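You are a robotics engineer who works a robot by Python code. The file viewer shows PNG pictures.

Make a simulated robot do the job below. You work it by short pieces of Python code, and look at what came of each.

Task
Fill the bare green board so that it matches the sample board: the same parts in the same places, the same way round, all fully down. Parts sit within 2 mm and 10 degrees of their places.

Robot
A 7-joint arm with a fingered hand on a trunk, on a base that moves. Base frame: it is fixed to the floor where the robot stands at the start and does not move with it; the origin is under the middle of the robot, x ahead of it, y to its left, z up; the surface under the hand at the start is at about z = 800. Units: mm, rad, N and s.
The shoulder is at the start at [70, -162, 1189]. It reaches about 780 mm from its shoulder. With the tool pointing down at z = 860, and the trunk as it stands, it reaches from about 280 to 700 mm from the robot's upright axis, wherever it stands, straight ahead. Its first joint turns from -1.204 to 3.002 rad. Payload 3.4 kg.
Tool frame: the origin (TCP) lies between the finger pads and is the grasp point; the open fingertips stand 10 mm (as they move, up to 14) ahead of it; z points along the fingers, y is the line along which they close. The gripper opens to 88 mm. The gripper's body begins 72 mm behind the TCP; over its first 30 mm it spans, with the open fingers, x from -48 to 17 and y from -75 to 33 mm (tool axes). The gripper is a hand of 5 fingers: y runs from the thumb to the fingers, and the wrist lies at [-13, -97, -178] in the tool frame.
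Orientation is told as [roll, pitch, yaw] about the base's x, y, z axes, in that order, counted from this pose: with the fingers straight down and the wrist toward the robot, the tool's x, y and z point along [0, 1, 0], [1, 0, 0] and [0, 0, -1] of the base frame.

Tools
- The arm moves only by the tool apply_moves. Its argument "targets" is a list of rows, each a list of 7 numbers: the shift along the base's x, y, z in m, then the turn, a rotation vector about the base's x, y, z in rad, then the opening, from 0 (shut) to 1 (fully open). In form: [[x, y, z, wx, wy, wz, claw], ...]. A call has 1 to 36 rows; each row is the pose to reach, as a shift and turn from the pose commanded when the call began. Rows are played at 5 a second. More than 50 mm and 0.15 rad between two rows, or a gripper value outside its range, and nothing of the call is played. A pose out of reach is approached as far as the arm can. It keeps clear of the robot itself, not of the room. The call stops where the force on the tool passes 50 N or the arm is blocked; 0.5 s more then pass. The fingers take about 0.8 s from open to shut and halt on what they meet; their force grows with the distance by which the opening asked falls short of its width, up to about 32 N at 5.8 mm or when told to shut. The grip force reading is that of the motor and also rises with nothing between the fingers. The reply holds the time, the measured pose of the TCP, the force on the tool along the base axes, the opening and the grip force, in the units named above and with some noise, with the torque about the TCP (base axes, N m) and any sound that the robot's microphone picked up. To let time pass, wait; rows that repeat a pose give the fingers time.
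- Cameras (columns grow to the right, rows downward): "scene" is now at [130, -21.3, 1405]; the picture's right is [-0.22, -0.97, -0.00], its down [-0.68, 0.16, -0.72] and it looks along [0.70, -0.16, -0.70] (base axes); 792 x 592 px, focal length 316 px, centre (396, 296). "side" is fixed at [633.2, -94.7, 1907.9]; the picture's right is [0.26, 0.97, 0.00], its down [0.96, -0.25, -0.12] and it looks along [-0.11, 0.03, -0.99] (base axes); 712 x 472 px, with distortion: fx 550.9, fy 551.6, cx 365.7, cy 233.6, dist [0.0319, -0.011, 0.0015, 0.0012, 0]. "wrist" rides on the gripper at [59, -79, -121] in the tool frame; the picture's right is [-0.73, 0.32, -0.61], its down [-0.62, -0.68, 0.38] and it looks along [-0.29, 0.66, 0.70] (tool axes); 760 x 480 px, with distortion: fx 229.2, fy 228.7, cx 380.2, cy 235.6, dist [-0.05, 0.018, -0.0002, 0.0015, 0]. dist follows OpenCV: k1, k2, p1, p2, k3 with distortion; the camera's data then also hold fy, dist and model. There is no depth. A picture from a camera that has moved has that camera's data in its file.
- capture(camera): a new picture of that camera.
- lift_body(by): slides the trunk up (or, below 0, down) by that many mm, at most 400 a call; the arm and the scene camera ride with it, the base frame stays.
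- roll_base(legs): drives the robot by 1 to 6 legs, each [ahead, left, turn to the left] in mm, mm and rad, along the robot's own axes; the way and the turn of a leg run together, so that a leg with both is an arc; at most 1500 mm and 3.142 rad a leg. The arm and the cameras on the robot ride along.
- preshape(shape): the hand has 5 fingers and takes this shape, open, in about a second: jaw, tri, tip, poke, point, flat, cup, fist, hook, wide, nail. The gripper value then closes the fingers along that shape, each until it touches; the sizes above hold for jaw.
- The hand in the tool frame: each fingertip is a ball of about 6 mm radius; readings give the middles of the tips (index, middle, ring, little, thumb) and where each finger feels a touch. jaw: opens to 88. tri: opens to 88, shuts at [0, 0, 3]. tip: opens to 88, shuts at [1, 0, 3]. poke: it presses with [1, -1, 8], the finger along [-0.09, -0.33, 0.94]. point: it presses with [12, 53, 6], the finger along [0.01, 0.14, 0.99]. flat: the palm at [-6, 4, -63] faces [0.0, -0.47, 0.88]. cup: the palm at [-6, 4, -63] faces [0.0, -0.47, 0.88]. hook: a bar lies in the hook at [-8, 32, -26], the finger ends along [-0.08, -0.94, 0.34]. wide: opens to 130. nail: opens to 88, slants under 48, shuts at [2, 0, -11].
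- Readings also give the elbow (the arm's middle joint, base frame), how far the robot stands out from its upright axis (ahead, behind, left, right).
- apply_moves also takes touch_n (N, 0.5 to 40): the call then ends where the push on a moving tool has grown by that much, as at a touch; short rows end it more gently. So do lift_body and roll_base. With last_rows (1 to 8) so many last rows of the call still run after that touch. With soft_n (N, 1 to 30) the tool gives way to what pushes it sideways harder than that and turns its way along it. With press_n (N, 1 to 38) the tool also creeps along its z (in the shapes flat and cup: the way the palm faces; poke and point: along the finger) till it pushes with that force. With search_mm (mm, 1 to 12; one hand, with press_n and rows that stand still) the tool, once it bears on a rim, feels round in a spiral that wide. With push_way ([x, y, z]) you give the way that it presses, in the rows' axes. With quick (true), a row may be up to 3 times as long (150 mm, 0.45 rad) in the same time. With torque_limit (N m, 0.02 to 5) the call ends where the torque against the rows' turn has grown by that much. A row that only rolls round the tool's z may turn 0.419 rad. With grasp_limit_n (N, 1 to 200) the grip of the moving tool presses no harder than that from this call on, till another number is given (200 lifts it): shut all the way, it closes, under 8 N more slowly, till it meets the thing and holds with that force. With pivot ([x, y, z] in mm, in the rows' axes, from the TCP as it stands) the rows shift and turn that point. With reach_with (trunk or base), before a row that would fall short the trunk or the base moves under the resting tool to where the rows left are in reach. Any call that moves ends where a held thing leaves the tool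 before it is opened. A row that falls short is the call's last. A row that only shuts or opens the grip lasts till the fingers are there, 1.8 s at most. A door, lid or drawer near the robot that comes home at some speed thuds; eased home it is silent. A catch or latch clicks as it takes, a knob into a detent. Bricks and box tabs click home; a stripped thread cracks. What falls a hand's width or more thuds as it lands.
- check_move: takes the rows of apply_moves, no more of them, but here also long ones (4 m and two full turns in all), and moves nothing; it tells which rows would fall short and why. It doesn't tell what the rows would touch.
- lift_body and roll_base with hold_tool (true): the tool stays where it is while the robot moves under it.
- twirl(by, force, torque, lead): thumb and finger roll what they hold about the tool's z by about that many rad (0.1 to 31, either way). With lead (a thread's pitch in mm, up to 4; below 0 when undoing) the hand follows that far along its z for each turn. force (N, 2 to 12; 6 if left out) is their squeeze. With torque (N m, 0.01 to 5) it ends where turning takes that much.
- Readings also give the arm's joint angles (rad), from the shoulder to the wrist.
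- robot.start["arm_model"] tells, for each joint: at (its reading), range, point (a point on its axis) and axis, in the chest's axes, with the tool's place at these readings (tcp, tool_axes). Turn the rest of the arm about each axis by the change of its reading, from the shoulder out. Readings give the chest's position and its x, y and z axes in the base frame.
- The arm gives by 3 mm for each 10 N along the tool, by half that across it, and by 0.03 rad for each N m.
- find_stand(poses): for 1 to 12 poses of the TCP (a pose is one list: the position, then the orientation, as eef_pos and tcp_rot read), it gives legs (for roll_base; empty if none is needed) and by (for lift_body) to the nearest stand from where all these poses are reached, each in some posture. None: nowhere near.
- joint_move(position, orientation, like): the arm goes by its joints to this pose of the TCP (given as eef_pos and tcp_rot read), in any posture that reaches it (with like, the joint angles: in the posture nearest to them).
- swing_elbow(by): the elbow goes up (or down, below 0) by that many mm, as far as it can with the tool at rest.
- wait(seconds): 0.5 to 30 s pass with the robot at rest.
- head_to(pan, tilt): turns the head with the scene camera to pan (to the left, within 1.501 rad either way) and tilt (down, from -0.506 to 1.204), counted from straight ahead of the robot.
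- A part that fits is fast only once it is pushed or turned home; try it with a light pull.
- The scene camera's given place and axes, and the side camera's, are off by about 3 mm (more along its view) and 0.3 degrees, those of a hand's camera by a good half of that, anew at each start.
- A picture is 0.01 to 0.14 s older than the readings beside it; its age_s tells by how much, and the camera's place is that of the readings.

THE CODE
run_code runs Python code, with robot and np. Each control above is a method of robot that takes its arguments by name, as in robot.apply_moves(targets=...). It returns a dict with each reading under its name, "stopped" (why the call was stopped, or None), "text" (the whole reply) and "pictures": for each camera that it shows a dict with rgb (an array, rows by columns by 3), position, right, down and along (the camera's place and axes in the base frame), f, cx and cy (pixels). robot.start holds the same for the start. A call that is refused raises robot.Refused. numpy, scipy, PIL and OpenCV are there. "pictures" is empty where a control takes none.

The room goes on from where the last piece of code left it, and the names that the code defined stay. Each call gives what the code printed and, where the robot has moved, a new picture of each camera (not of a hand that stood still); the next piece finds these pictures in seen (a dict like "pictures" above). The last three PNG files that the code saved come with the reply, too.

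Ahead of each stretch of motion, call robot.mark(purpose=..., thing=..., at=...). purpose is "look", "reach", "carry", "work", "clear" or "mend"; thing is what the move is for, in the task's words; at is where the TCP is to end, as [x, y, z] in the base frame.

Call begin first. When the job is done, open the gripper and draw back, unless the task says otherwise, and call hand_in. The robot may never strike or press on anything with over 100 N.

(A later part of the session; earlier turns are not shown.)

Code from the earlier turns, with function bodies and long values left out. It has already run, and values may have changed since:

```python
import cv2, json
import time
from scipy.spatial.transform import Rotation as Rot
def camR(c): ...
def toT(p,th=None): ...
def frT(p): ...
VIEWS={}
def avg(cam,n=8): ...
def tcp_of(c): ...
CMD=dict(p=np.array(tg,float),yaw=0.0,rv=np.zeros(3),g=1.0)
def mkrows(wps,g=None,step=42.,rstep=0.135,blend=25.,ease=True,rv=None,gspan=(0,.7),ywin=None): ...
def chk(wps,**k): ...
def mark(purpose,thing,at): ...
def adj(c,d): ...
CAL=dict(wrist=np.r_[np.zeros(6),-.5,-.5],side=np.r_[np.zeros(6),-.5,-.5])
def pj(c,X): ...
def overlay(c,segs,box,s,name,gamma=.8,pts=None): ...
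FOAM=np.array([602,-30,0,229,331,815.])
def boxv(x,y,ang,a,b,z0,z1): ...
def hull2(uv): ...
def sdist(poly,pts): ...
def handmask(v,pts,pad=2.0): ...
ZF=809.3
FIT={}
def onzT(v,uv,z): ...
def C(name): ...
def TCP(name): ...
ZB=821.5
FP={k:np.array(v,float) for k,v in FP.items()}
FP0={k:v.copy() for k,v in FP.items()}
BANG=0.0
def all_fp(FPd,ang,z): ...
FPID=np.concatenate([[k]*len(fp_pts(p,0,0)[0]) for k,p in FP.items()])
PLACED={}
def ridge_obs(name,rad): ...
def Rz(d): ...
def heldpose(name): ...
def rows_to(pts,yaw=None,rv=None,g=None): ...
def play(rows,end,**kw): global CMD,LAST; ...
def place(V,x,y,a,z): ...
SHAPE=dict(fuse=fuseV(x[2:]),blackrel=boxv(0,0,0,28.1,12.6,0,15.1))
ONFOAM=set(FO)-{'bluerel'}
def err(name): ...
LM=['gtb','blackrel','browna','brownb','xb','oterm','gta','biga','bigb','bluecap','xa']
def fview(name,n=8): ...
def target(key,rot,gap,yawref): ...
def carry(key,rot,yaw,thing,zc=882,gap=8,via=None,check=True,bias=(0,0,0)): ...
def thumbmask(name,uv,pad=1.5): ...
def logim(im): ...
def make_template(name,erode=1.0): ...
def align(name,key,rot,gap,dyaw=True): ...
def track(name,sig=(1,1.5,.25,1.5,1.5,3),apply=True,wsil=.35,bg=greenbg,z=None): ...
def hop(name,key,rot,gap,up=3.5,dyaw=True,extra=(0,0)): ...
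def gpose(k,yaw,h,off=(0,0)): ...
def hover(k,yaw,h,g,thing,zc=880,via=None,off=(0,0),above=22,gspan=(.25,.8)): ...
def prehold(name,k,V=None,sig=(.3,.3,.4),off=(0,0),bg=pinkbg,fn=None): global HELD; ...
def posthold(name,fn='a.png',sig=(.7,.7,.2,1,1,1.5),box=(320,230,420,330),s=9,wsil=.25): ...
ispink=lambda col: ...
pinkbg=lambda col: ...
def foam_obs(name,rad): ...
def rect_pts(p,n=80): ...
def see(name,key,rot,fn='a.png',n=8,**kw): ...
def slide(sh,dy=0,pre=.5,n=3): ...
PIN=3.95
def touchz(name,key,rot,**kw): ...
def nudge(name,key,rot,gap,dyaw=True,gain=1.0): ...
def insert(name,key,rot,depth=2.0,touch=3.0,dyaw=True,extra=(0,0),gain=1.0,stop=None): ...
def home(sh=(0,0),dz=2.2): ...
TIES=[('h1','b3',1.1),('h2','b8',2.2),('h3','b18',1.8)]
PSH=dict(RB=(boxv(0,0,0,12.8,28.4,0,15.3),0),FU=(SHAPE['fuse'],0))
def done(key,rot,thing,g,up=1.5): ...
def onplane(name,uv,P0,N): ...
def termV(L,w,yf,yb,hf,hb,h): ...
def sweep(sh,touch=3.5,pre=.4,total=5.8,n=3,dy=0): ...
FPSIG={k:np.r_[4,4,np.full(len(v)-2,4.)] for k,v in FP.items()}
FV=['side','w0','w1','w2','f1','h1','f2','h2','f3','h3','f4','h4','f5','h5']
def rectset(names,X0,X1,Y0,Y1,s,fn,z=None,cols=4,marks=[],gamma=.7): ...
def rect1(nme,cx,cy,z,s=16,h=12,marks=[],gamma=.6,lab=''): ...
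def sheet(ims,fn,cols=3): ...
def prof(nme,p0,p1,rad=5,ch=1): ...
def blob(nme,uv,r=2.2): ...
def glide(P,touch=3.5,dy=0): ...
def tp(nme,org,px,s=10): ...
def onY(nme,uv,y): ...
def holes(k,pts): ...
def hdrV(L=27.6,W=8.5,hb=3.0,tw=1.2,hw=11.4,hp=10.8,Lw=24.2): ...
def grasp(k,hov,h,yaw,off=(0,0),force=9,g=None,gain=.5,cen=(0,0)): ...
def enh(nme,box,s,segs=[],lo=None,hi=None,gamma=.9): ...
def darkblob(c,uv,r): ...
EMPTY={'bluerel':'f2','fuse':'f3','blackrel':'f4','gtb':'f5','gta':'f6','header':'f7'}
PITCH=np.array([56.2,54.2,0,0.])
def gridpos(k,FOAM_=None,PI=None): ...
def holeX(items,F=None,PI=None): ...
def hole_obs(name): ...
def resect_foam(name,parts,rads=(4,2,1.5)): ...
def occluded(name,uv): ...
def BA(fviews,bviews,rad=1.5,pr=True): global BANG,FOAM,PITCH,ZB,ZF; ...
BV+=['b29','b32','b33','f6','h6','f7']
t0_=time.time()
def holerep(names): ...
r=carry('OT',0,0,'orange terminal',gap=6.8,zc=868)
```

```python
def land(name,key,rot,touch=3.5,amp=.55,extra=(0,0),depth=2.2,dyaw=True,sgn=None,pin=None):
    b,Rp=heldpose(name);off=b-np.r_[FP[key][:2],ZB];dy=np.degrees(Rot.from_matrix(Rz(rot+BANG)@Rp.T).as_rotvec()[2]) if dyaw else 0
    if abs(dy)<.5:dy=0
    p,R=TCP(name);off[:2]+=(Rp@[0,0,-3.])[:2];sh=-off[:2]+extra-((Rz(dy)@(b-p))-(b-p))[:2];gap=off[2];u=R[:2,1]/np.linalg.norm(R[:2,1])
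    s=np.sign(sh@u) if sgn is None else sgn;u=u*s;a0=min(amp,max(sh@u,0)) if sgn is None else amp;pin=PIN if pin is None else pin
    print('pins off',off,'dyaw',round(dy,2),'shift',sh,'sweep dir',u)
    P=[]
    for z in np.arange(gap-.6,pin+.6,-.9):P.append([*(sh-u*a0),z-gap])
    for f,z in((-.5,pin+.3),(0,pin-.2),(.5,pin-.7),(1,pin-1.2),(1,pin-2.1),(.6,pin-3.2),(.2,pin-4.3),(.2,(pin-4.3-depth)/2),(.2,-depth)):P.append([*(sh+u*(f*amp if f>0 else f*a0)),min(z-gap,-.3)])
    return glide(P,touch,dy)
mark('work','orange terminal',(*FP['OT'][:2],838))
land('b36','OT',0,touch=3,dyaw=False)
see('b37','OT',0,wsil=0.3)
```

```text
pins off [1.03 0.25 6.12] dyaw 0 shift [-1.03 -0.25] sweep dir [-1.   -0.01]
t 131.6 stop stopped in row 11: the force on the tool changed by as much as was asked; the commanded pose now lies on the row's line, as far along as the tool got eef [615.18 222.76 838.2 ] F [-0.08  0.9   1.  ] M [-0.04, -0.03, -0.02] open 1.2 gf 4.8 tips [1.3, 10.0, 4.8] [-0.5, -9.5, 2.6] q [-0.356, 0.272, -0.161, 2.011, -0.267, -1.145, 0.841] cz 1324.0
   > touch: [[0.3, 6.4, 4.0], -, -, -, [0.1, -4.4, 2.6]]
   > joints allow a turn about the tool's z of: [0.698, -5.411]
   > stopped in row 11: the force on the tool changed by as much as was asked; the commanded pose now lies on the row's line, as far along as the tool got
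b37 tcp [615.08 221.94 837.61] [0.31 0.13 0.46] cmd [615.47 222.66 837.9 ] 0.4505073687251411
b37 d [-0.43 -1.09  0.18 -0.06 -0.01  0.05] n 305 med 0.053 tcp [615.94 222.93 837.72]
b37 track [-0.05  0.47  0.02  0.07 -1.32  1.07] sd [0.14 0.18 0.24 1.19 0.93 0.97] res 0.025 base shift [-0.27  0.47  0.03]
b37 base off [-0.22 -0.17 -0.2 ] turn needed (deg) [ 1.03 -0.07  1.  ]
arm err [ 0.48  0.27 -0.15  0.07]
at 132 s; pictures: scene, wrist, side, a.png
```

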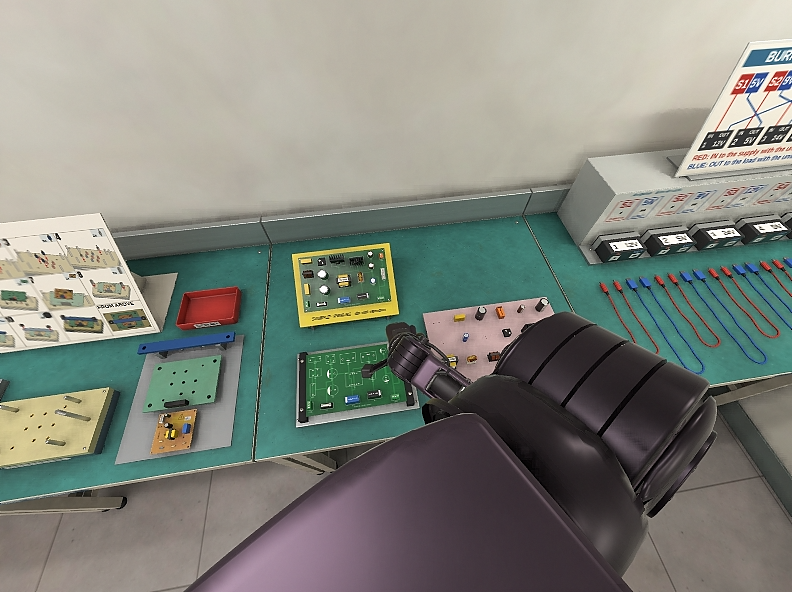

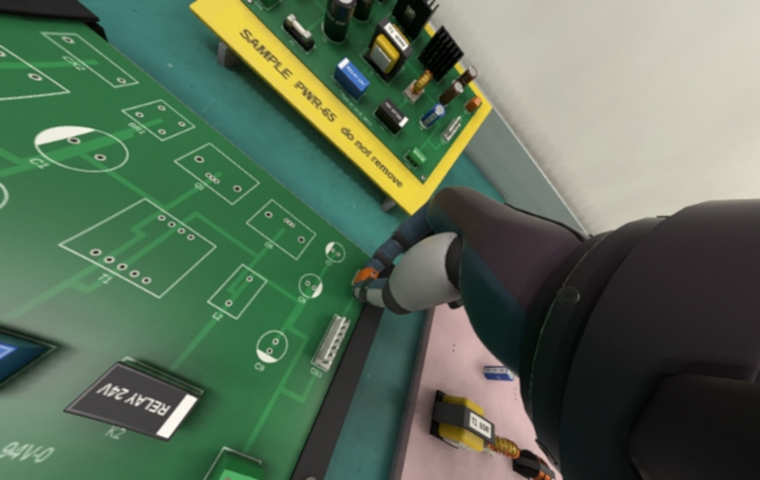

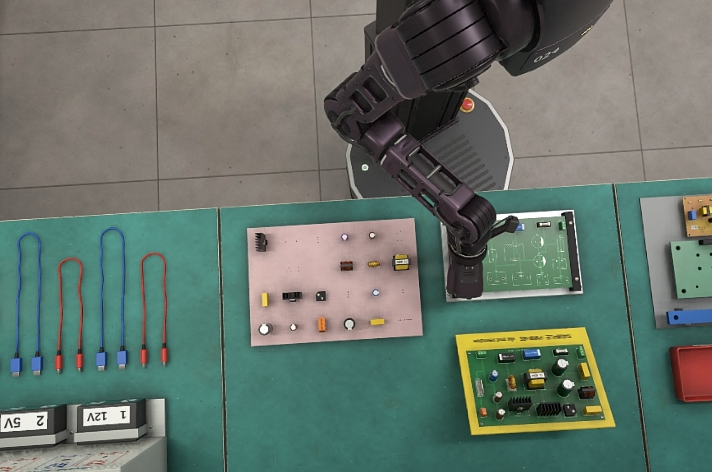

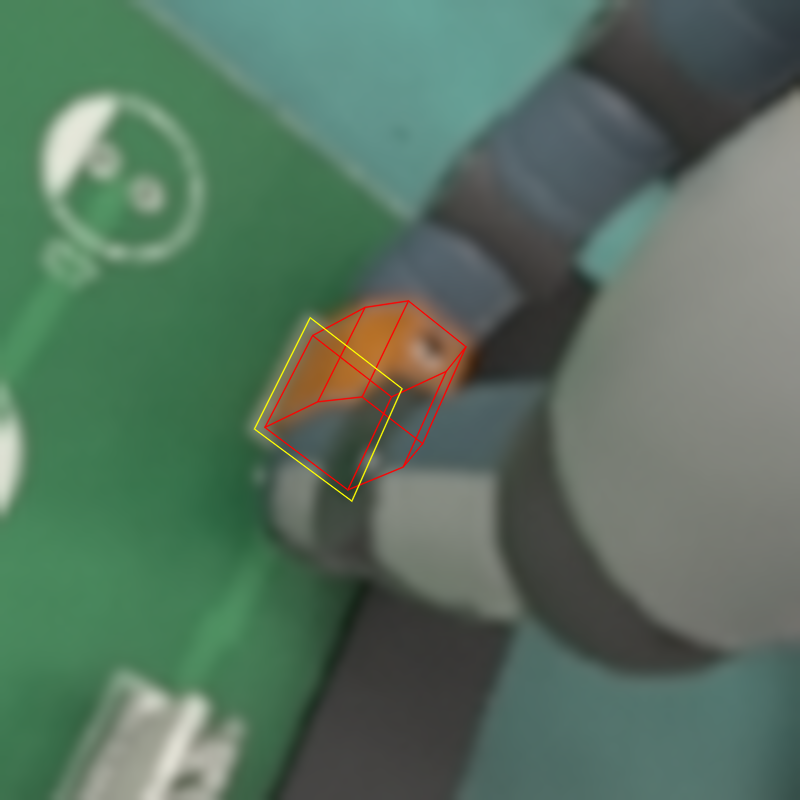

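```python
done('OT',0,'orange terminal',.19,up=.8)
print(LAST['fingertips'])
def toolplane(nme,x,s=7,Y=(-70,70),Z=(-110,20)):
    c=C(nme);p,R=TCP(nme);ys=np.arange(Y[0],Y[1],1/s);zs=np.arange(Z[0],Z[1],1/s)
    G=np.stack([np.full(len(ys)*len(zs),float(x)),np.tile(ys,len(zs)),np.repeat(zs,len(ys))],1)@R.T+p
    uv=pj(c,G).astype(np.float32).reshape(len(zs),len(ys),2);im=cv2.remap(c['rgb'].astype(np.float32),uv[...,0],uv[...,1],cv2.INTER_CUBIC)
    im=np.ascontiguousarray((255*(np.clip(im,0,255)/255)**.6).astype(np.uint8))
    for y in range(Y[0],Y[1],10):
        cv2.line(im,((y-Y[0])*s,0),((y-Y[0])*s,im.shape[0]),(255,255,0) if y==0 else (140,140,0),1);cv2.putText(im,str(y),((y-Y[0])*s+2,12),0,.4,(255,255,0),1)
    for z in range(Z[0],Z[1],10):
        cv2.line(im,(0,(z-Z[0])*s),(im.shape[1],(z-Z[0])*s),(255,255,0) if z==0 else (140,140,0),1);cv2.putText(im,str(z),(2,(z-Z[0])*s-2),0,.4,(255,255,0),1)
    return im
sheet([toolplane('h7',2,5),toolplane('f6',2,5)],'a.png',2)
for n_ in('h7','f6'):print(VIEWS[n_]['tips'])
```

```text
t 132.9 stop None eef [615.1  223.66 838.3 ] F [-0.45 -0.29  0.3 ] M [-0.03, 0.02, -0.02] open 17.8 gf 0.0 tips [0.0, 14.4, 3.0] [0.2, -15.7, 2.9] q [-0.356, 0.272, -0.161, 2.014, -0.267, -1.148, 0.841] cz 1324.0
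   > joints allow a turn about the tool's z of: [0.698, -5.411]
[[0.0, 14.4, 3.0], [-7.0, -2.6, -41.8], [-20.4, -5.9, -47.4], [-30.8, -6.3, -52.0], [0.2, -15.7, 2.9]]
[[  0.7   8.3   4.4]
 [ -6.8  -2.3 -44.4]
 [-21.4  -6.6 -50.7]
 [-29.8  -7.  -56. ]
 [ -0.5  -9.5   2.6]]
[[ -0.5  24.4   2.7]
 [ -7.   -3.1 -40.3]
 [-20.7  -6.4 -46.3]
 [-29.5  -7.  -51.7]
 [  0.4 -24.    3.7]]
at 133 s; pictures: scene, wrist, side, a.png
```

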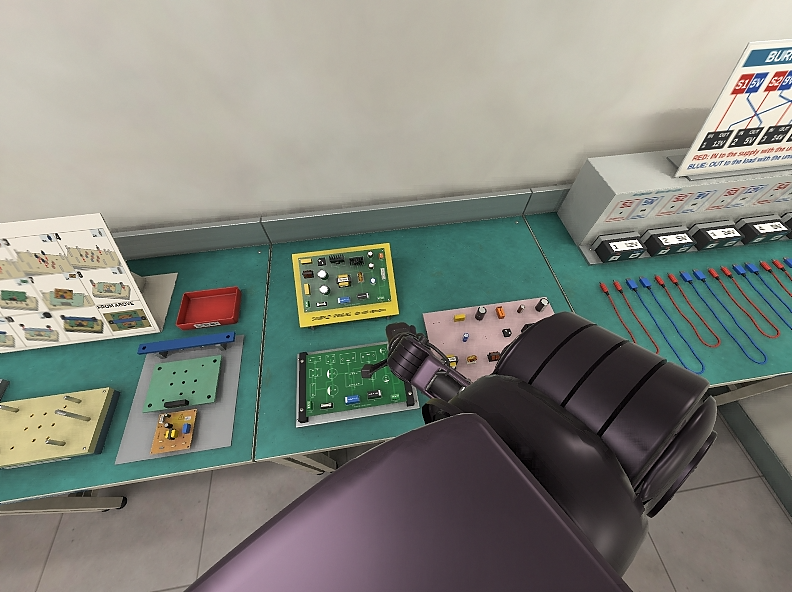

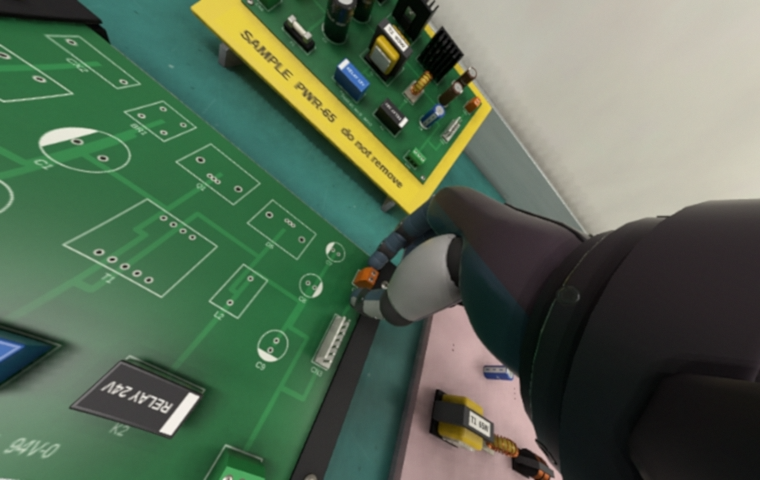

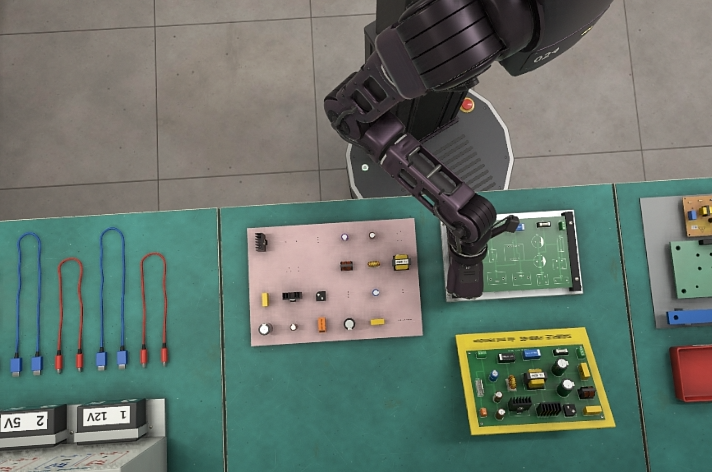

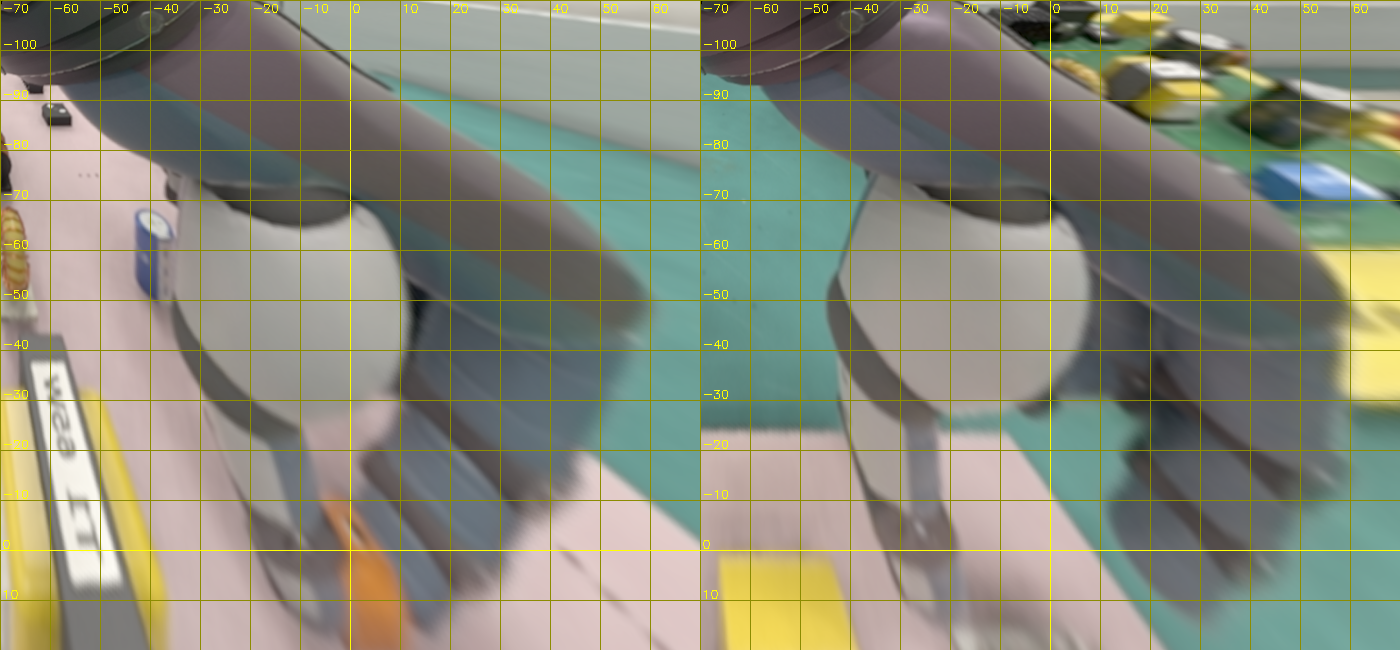

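```python
SHAPE['bridge']=boxv(0,0,0,18.3,18.3,0,7.2)
r=hover('bridge',0,12,.31,'bridge rectifier',zc=874,gspan=(.35,.85),above=20)
if r:
    fview('f8');prehold('f8','bridge',sig=(.05,.05,.1),fn='a.png')
```

```text
10 every row is in reach
t 135.3 stop None eef [626.01 -60.1  842.5 ] F [-0.16 -0.24  0.3 ] M [0.01, -0.01, -0.02] open 27.0 gf 0.1 tips [-0.4, 18.8, 3.0] [0.4, -20.2, 1.9] q [-0.923, 0.75, 0.358, 1.763, 0.407, -0.473, 0.716] cz 1323.7
   > joints allow a turn about the tool's z of: [4.014, -5.236]
f8 tcp [626.   -60.17 842.8 ] [0.06 0.32 0.16] cmd [627.11 -60.14 842.53] 0.1879247420001564
f8 d [ 1.34  0.14  0.63 -0.08  0.05 -0.07] tcp [626.86 -61.16 843.07] edges 124 board 0 holes 17 0.1 sil 4 sd z 0.1
    f8:84/0.33
off grid [0.03 0.1  0.  ]
at 135 s; pictures: scene, wrist, side, a.png
```

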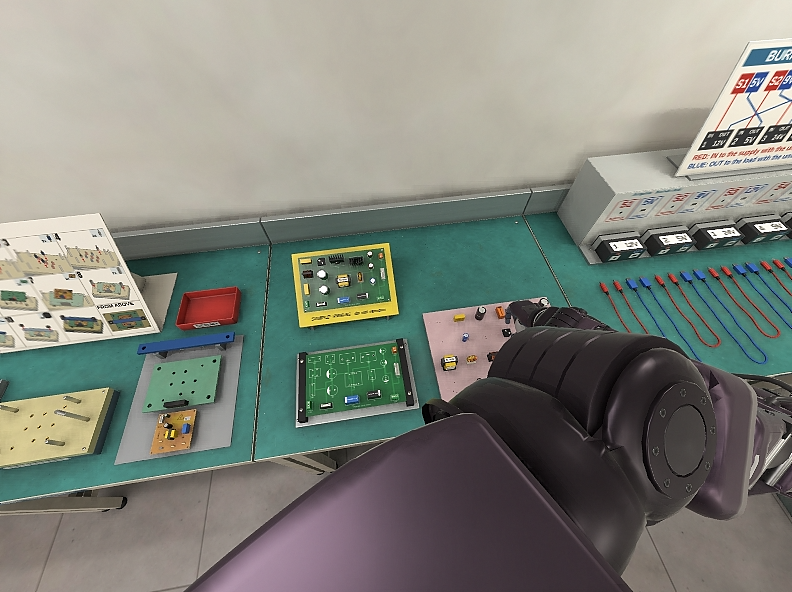

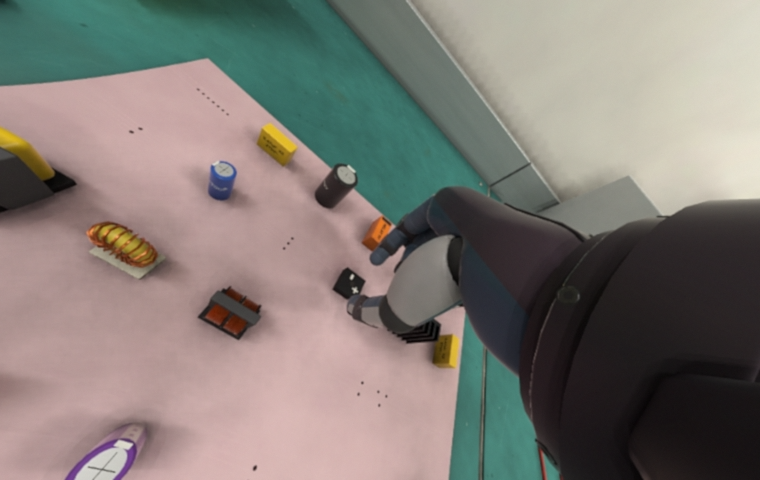

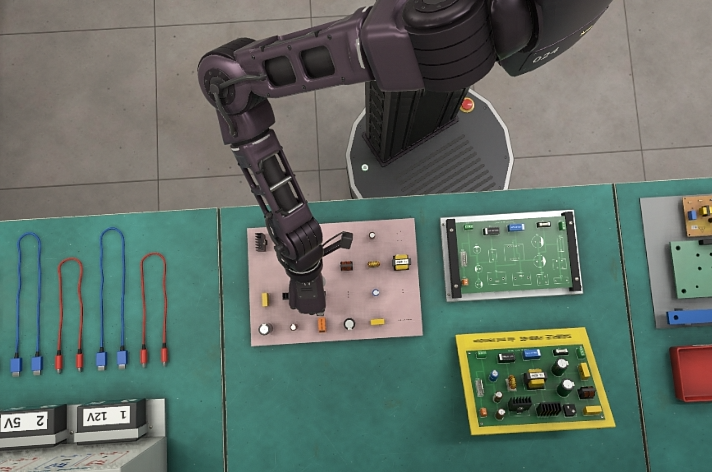

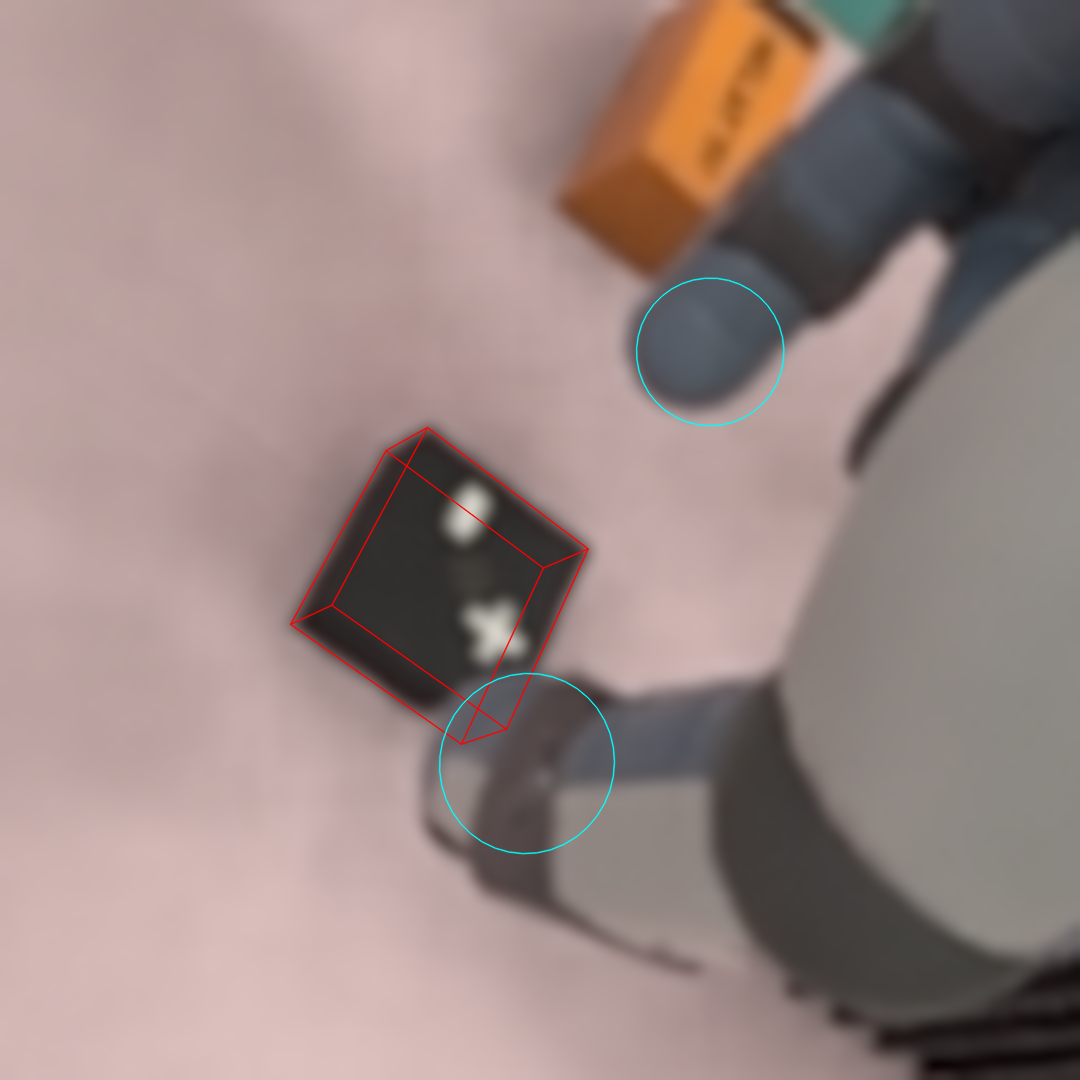

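```python
T=gpose('bridge',0,8.5);e=err('f8');a=toT(CMD['p']);T[:2]-=.5*e[:2];print(e,T)
zs=[a[2]-5,a[2]-10,a[2]-14.5,a[2]-17.5]+list(np.arange(a[2]-19,T[2]-.1,-.9))
r=play(*rows_to([(T[0],T[1],z) for z in zs]),touch_n=1.5)
fview('g8');print('height',TCP('g8')[0][2]-ZF)
```

```text
[-0.26 -1.02  0.54 -0.01] [627.24 -59.63 819.03   0.19]
t 137.6 stop stopped in row 9: the force on the tool changed by as much as was asked; the commanded pose now lies on the row's line, as far along as the tool got eef [626.95 -59.2  820.8 ] F [-0.35  1.26  0.2 ] M [0.0, -0.04, 0.03] open 27.2 gf 0.0 tips [-0.4, 18.8, 3.0] [0.4, -20.2, 1.9] q [-0.853, 0.73, 0.3, 1.682, 0.387, -0.435, 0.696] cz 1323.7
   > touch: [[2.2, 20.9, 9.4], -, -, -, -]
   > joints allow a turn about the tool's z of: [3.84, -5.236]
   > stopped in row 9: the force on the tool changed by as much as was asked; the commanded pose now lies on the row's line, as far along as the tool got
g8 tcp [626.78 -60.12 822.53] [0.18 0.2  0.14] cmd [627.24 -59.63 820.74] 0.1879247420001564
g8 d [-0.22 -0.39  1.27 -0.03  0.05  0.04] tcp [627.82 -59.96 821.62] edges 96 board 0 holes 0  sil 4 sd z 0.12
height 11.090418952360096
at 138 s; pictures: scene, wrist, side
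```

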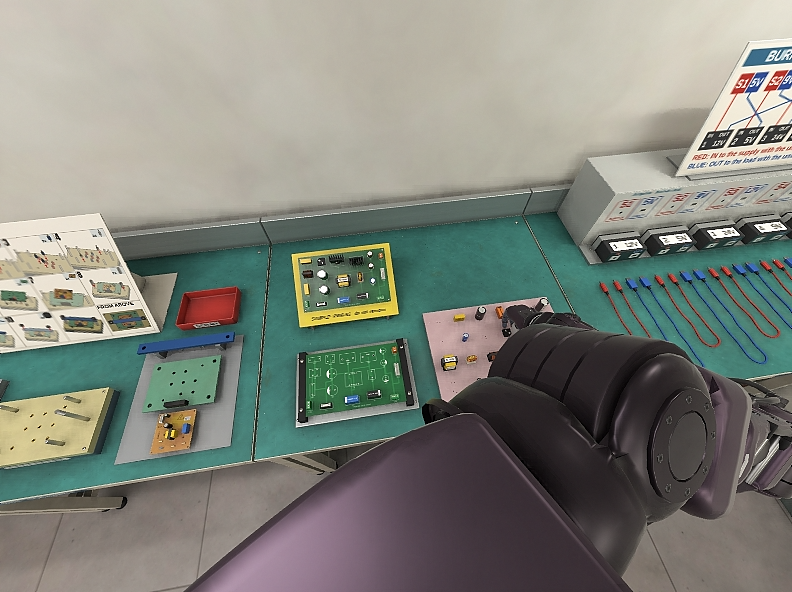

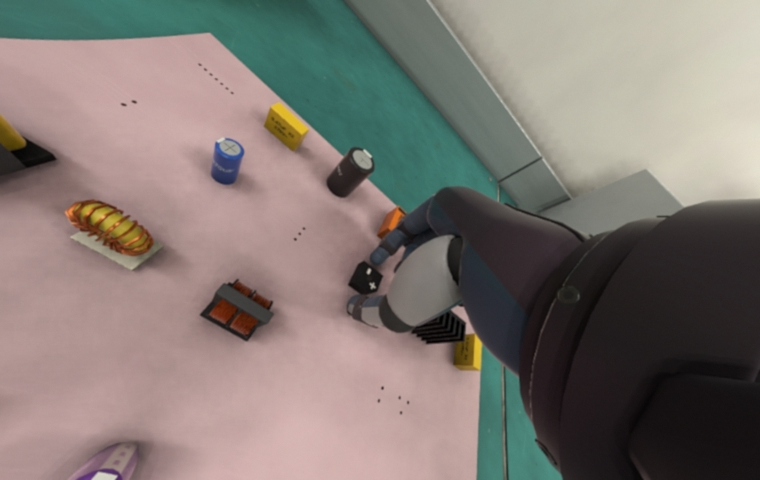

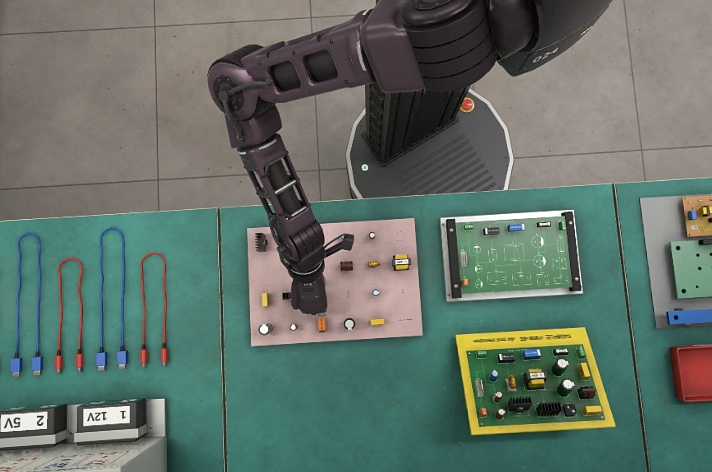

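```python
FV.remove('g8')
a=toT(CMD['p']);rows,end=rows_to([a+[-.3,0,.6]]);rows+=[rows[-1][:6]+[0.]]*2;end['g']=0.
play(rows,end,grasp_limit_n=6.5)
fview('h8');posthold('h8')
```

```text
t 139.3 stop None eef [627.15 -60.69 821.8 ] F [-0.04 -0.82 -0.3 ] M [-0.01, -0.03, -0.01] open 15.7 gf 6.7 tips [2.3, 13.0, 3.2] [0.6, -14.0, 1.5] q [-0.855, 0.731, 0.302, 1.686, 0.387, -0.438, 0.698] cz 1323.7
   > mean force: [0.42, -0.37, 0.02]
   > touch: [[-0.4, 9.2, 2.9], -, -, -, [0.0, -9.7, 2.1]]
   > joints allow a turn about the tool's z of: [3.84, -5.236]
h8 tcp [628.54 -59.98 823.6 ] [-0.02  0.16  0.25] cmd [626.94 -59.63 821.34] 0.1879247420001564
h8 d [-0.58  0.91  0.56  0.05  0.11 -0.17] tcp [627.87 -60.07 822.26] edges 97 board 0 holes 17 0.1 sil 4 sd z 0.09
h8 track [ 0.33 -0.3   0.    0.38 -0.05  0.09] sd [0.08 0.11 0.17 0.64 0.62 0.44] res 0.03 base shift [ 0.32 -0.35  0.01]
in tool [ 0.62  0.17 11.74]
at 139 s; pictures: scene, wrist, side, a.png
```

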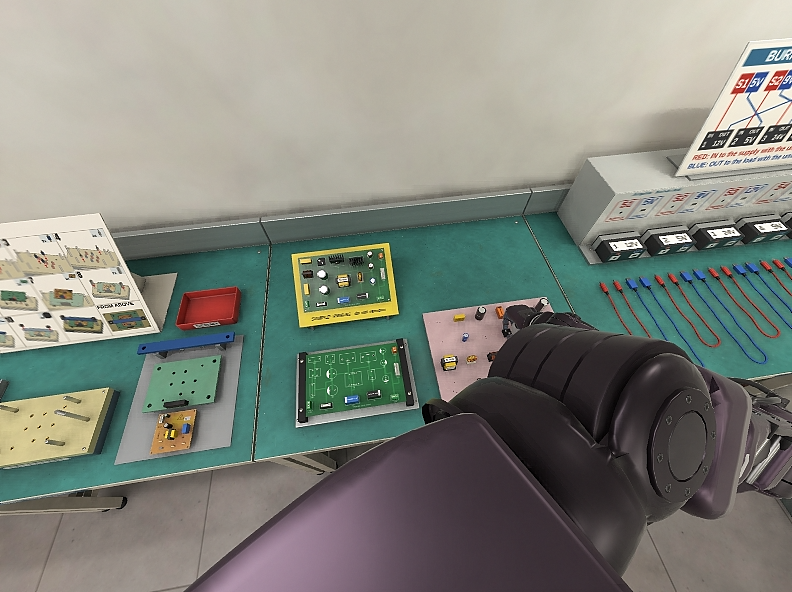

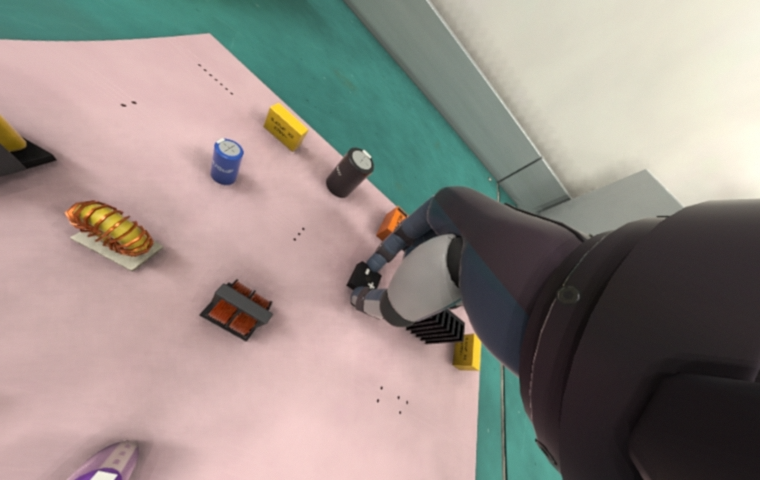

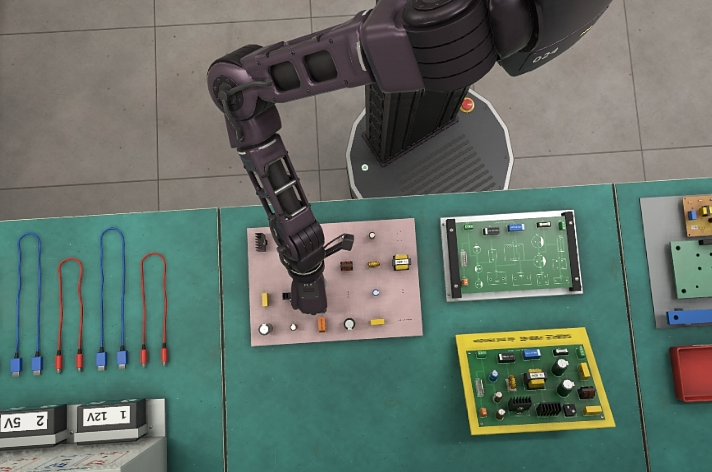

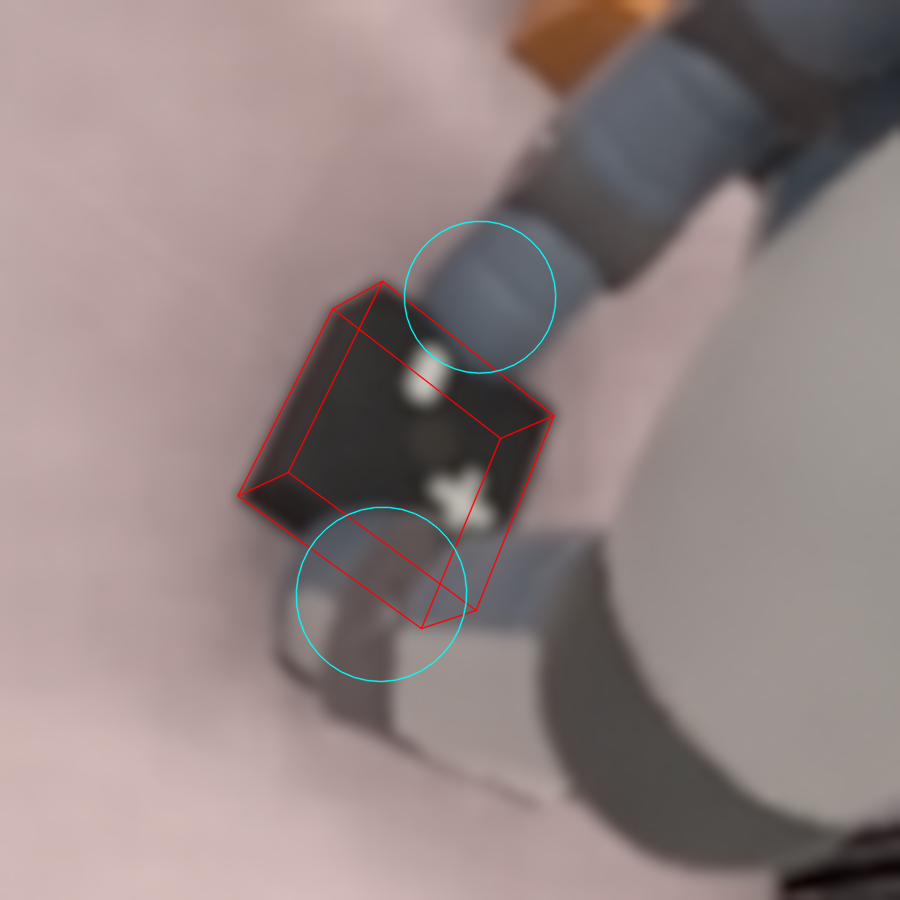

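```python
s_=avg('side',16);VIEWS['side2']=s_;sc_=avg('scene',16);VIEWS['scene2']=sc_
im=overlay(s_,[],(455,325,625,440),8,'a.png',.7)
im=overlay(sc_,[],(290,240,400,330),11,'b.png',.7)
overlay(C('w1'),[],(0,0,330,260),4,'c.png',.7);
```

```text
at 139 s; pictures: a.png, b.png, c.png
```

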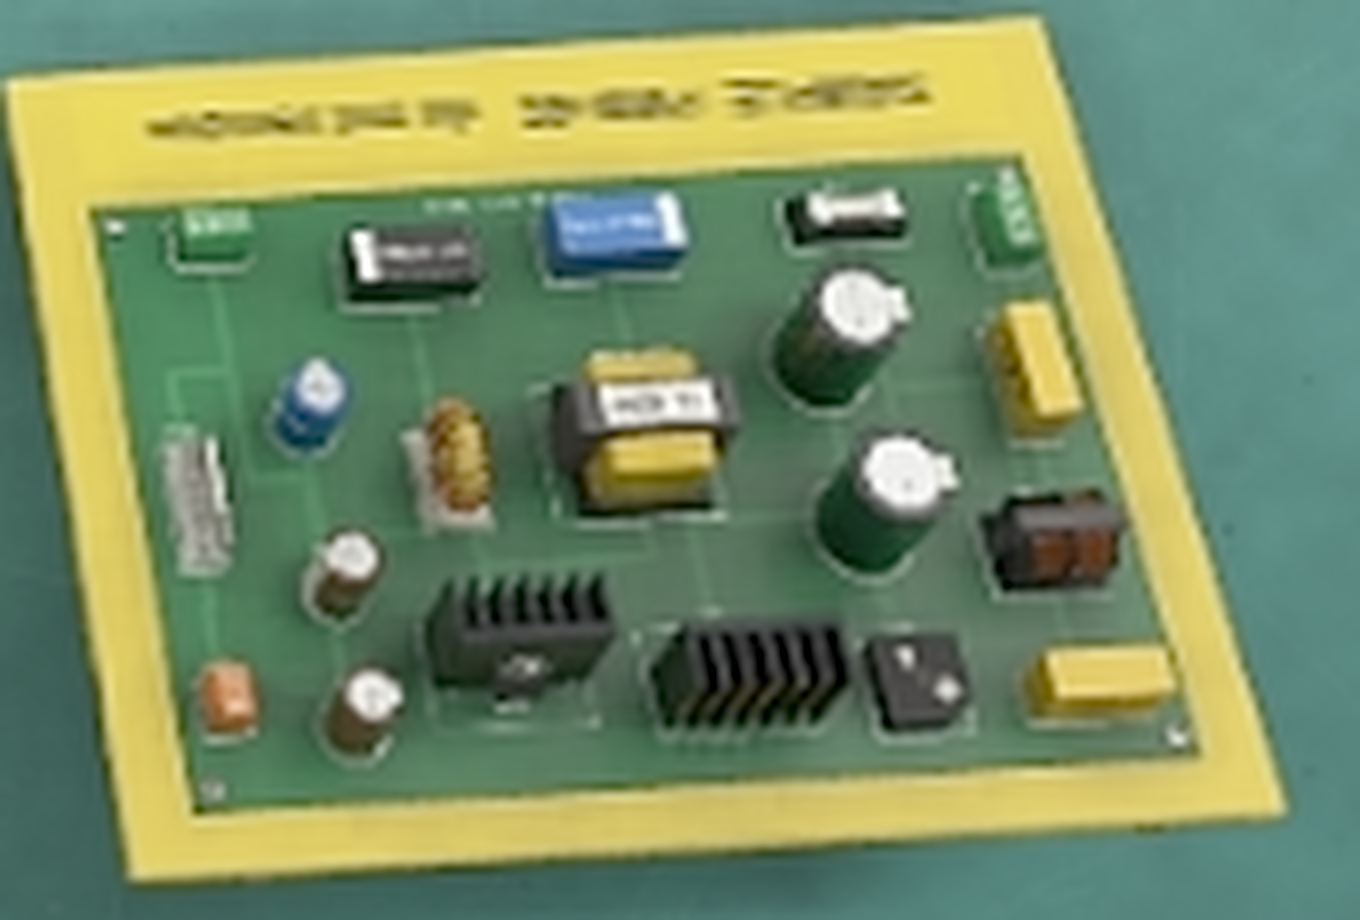

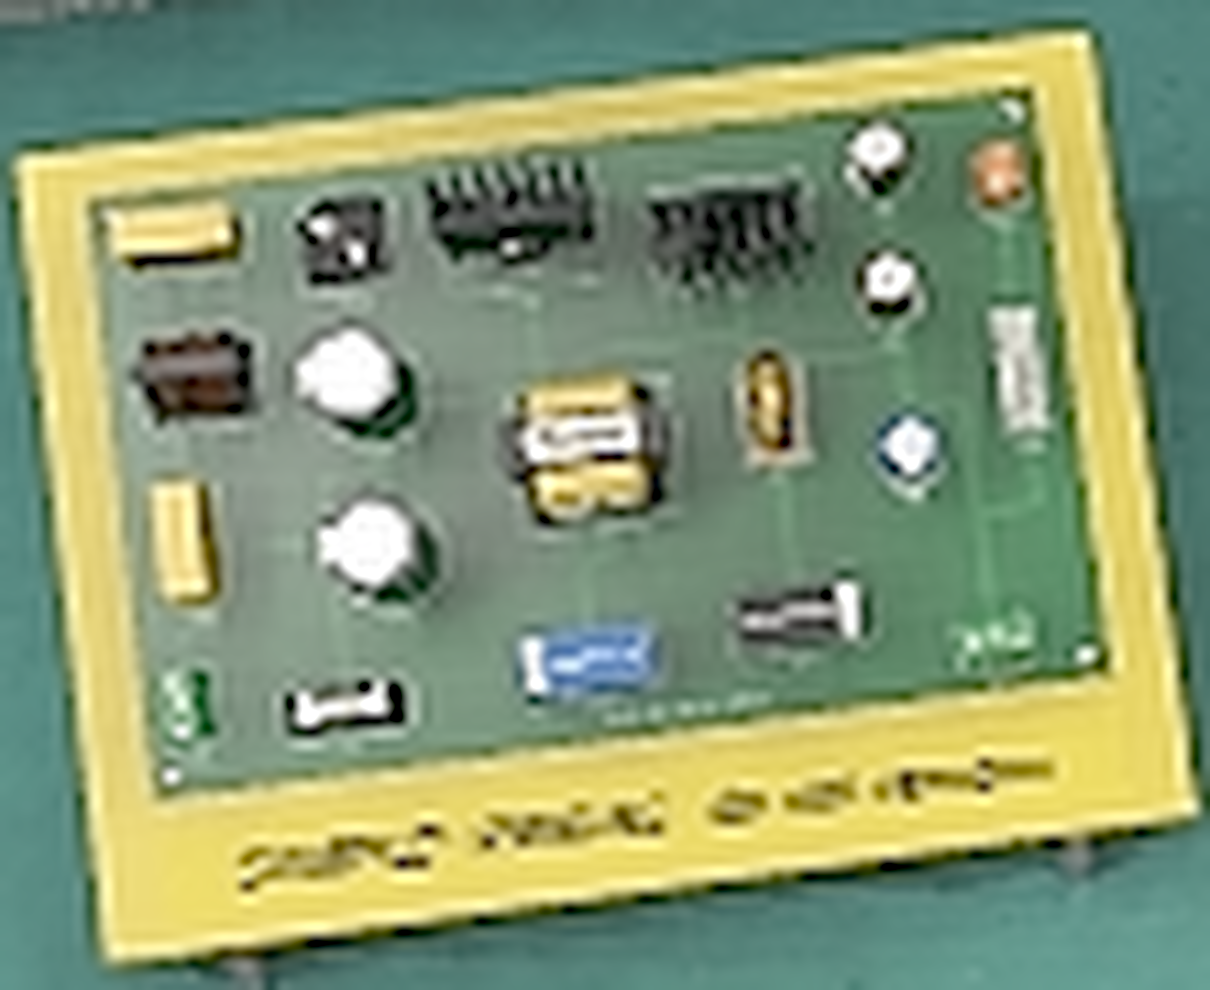

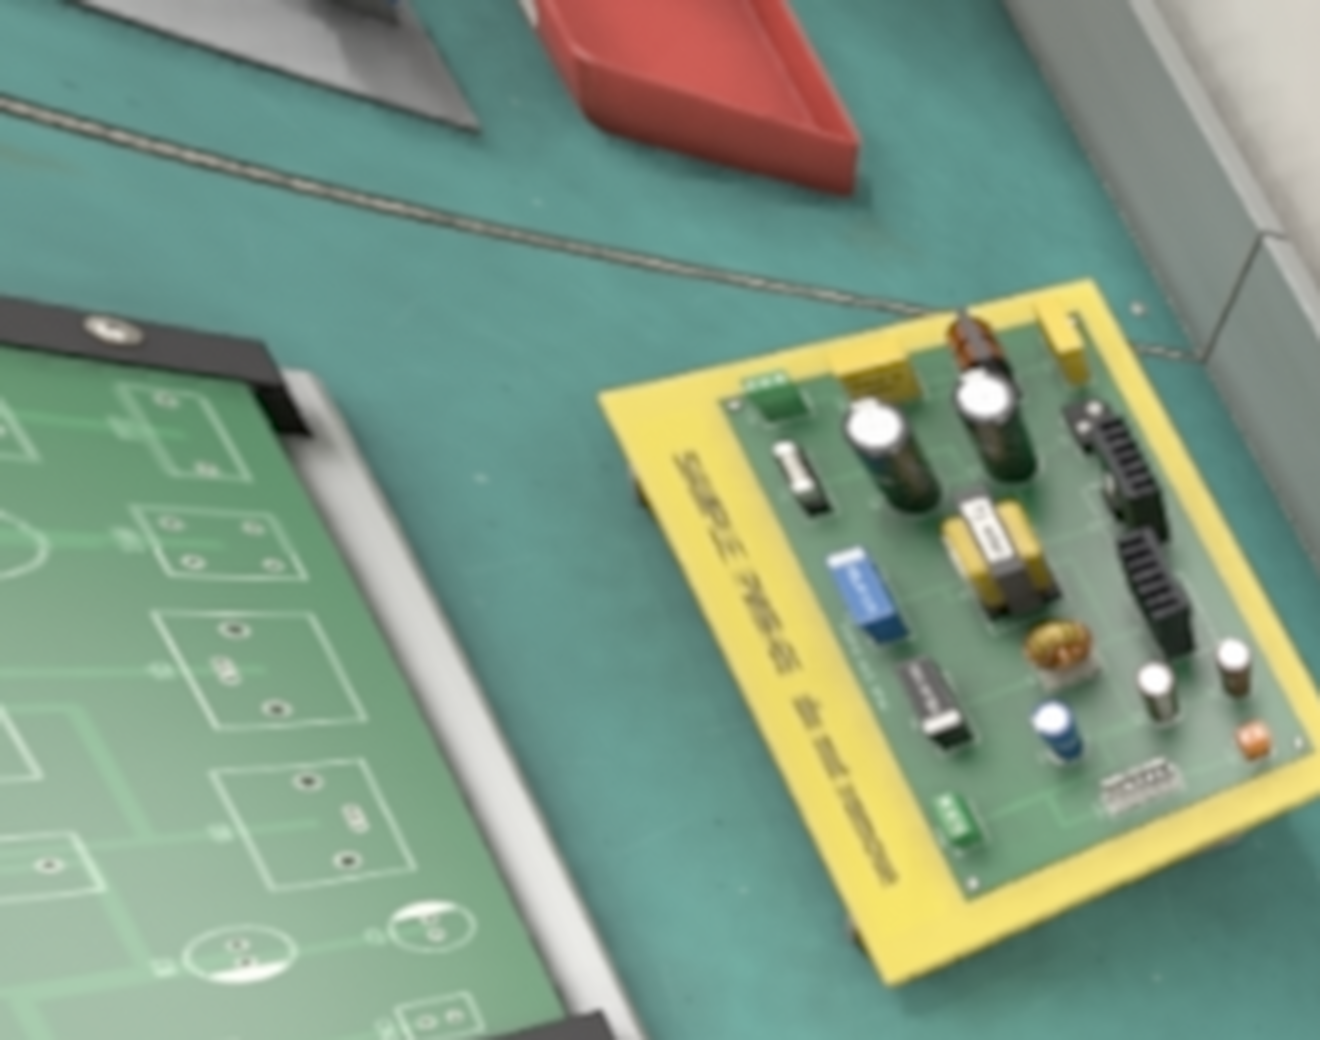

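```python
EMPTY['bridge']='f9'
r=carry('BR',180,180,'bridge rectifier',gap=6.8,zc=874)
if r: see('b38','BR',180,wsil=0.3)
```

```text
30 would fall short: row 26, 27, 28, 29, 30 (row 26: joint 6, 7 at its end (1 is at the shoulder); short by 5.0 mm and 2.321 rad; another posture of the arm reaches the last pose; with reach_with the robot looks for a place from which the rows are in reach)
at 139 s; pictures: scene, wrist, side
```

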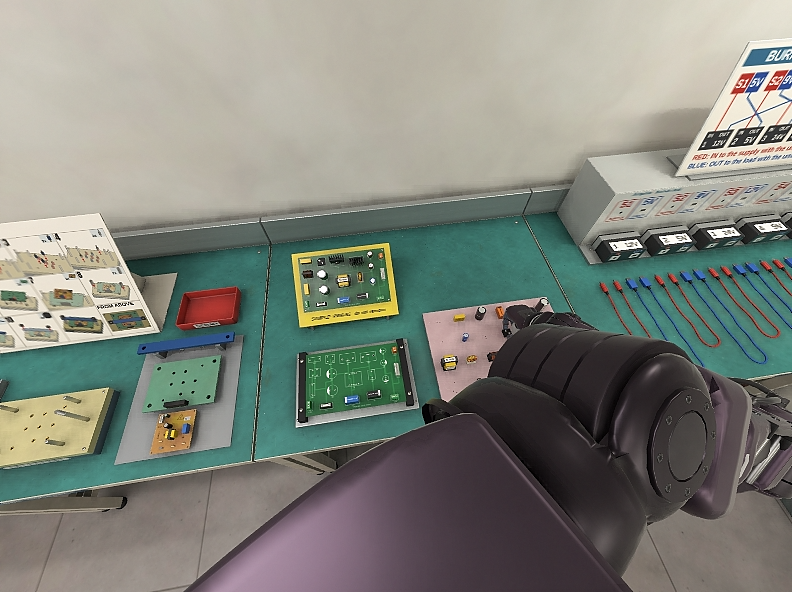

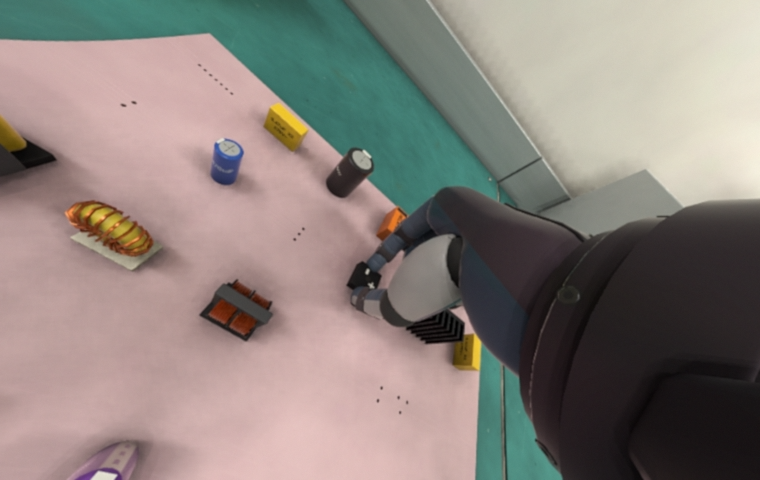

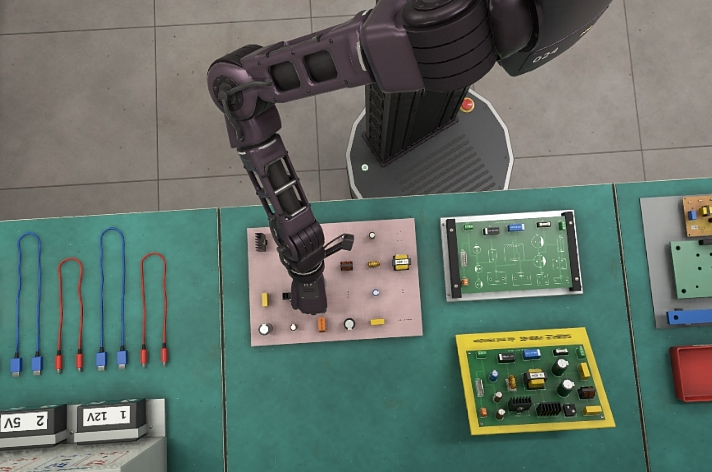

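```python
_mkrows0=mkrows
def mkrows(wps,g=None,**kw):
    rows,end=_mkrows0(wps,g,**kw);prev=np.zeros(3)
    for r in rows:
        w=np.array(r[3:6]);n=np.linalg.norm(w)
        if n>1e-6:
            alt=w*(n-2*np.pi)/n
            if np.linalg.norm(alt-prev)<np.linalg.norm(w-prev):w=alt
        r[3:6]=[float(v) for v in w];prev=w
    return rows,end
print(target('BR',180,6.8,180),CMD['yaw'])
T=target('BR',180,6.8,180);a=toT(CMD['p'])
chk([(a[0],a[1],874,CMD['yaw']),(T[0],T[1],874,T[3]),T])
```

```text
[621.1  375.17 842.76 180.2 ] 0.1879247420001564
27 rows: every row is in reach
at 139 s; pictures: scene, wrist, side
```

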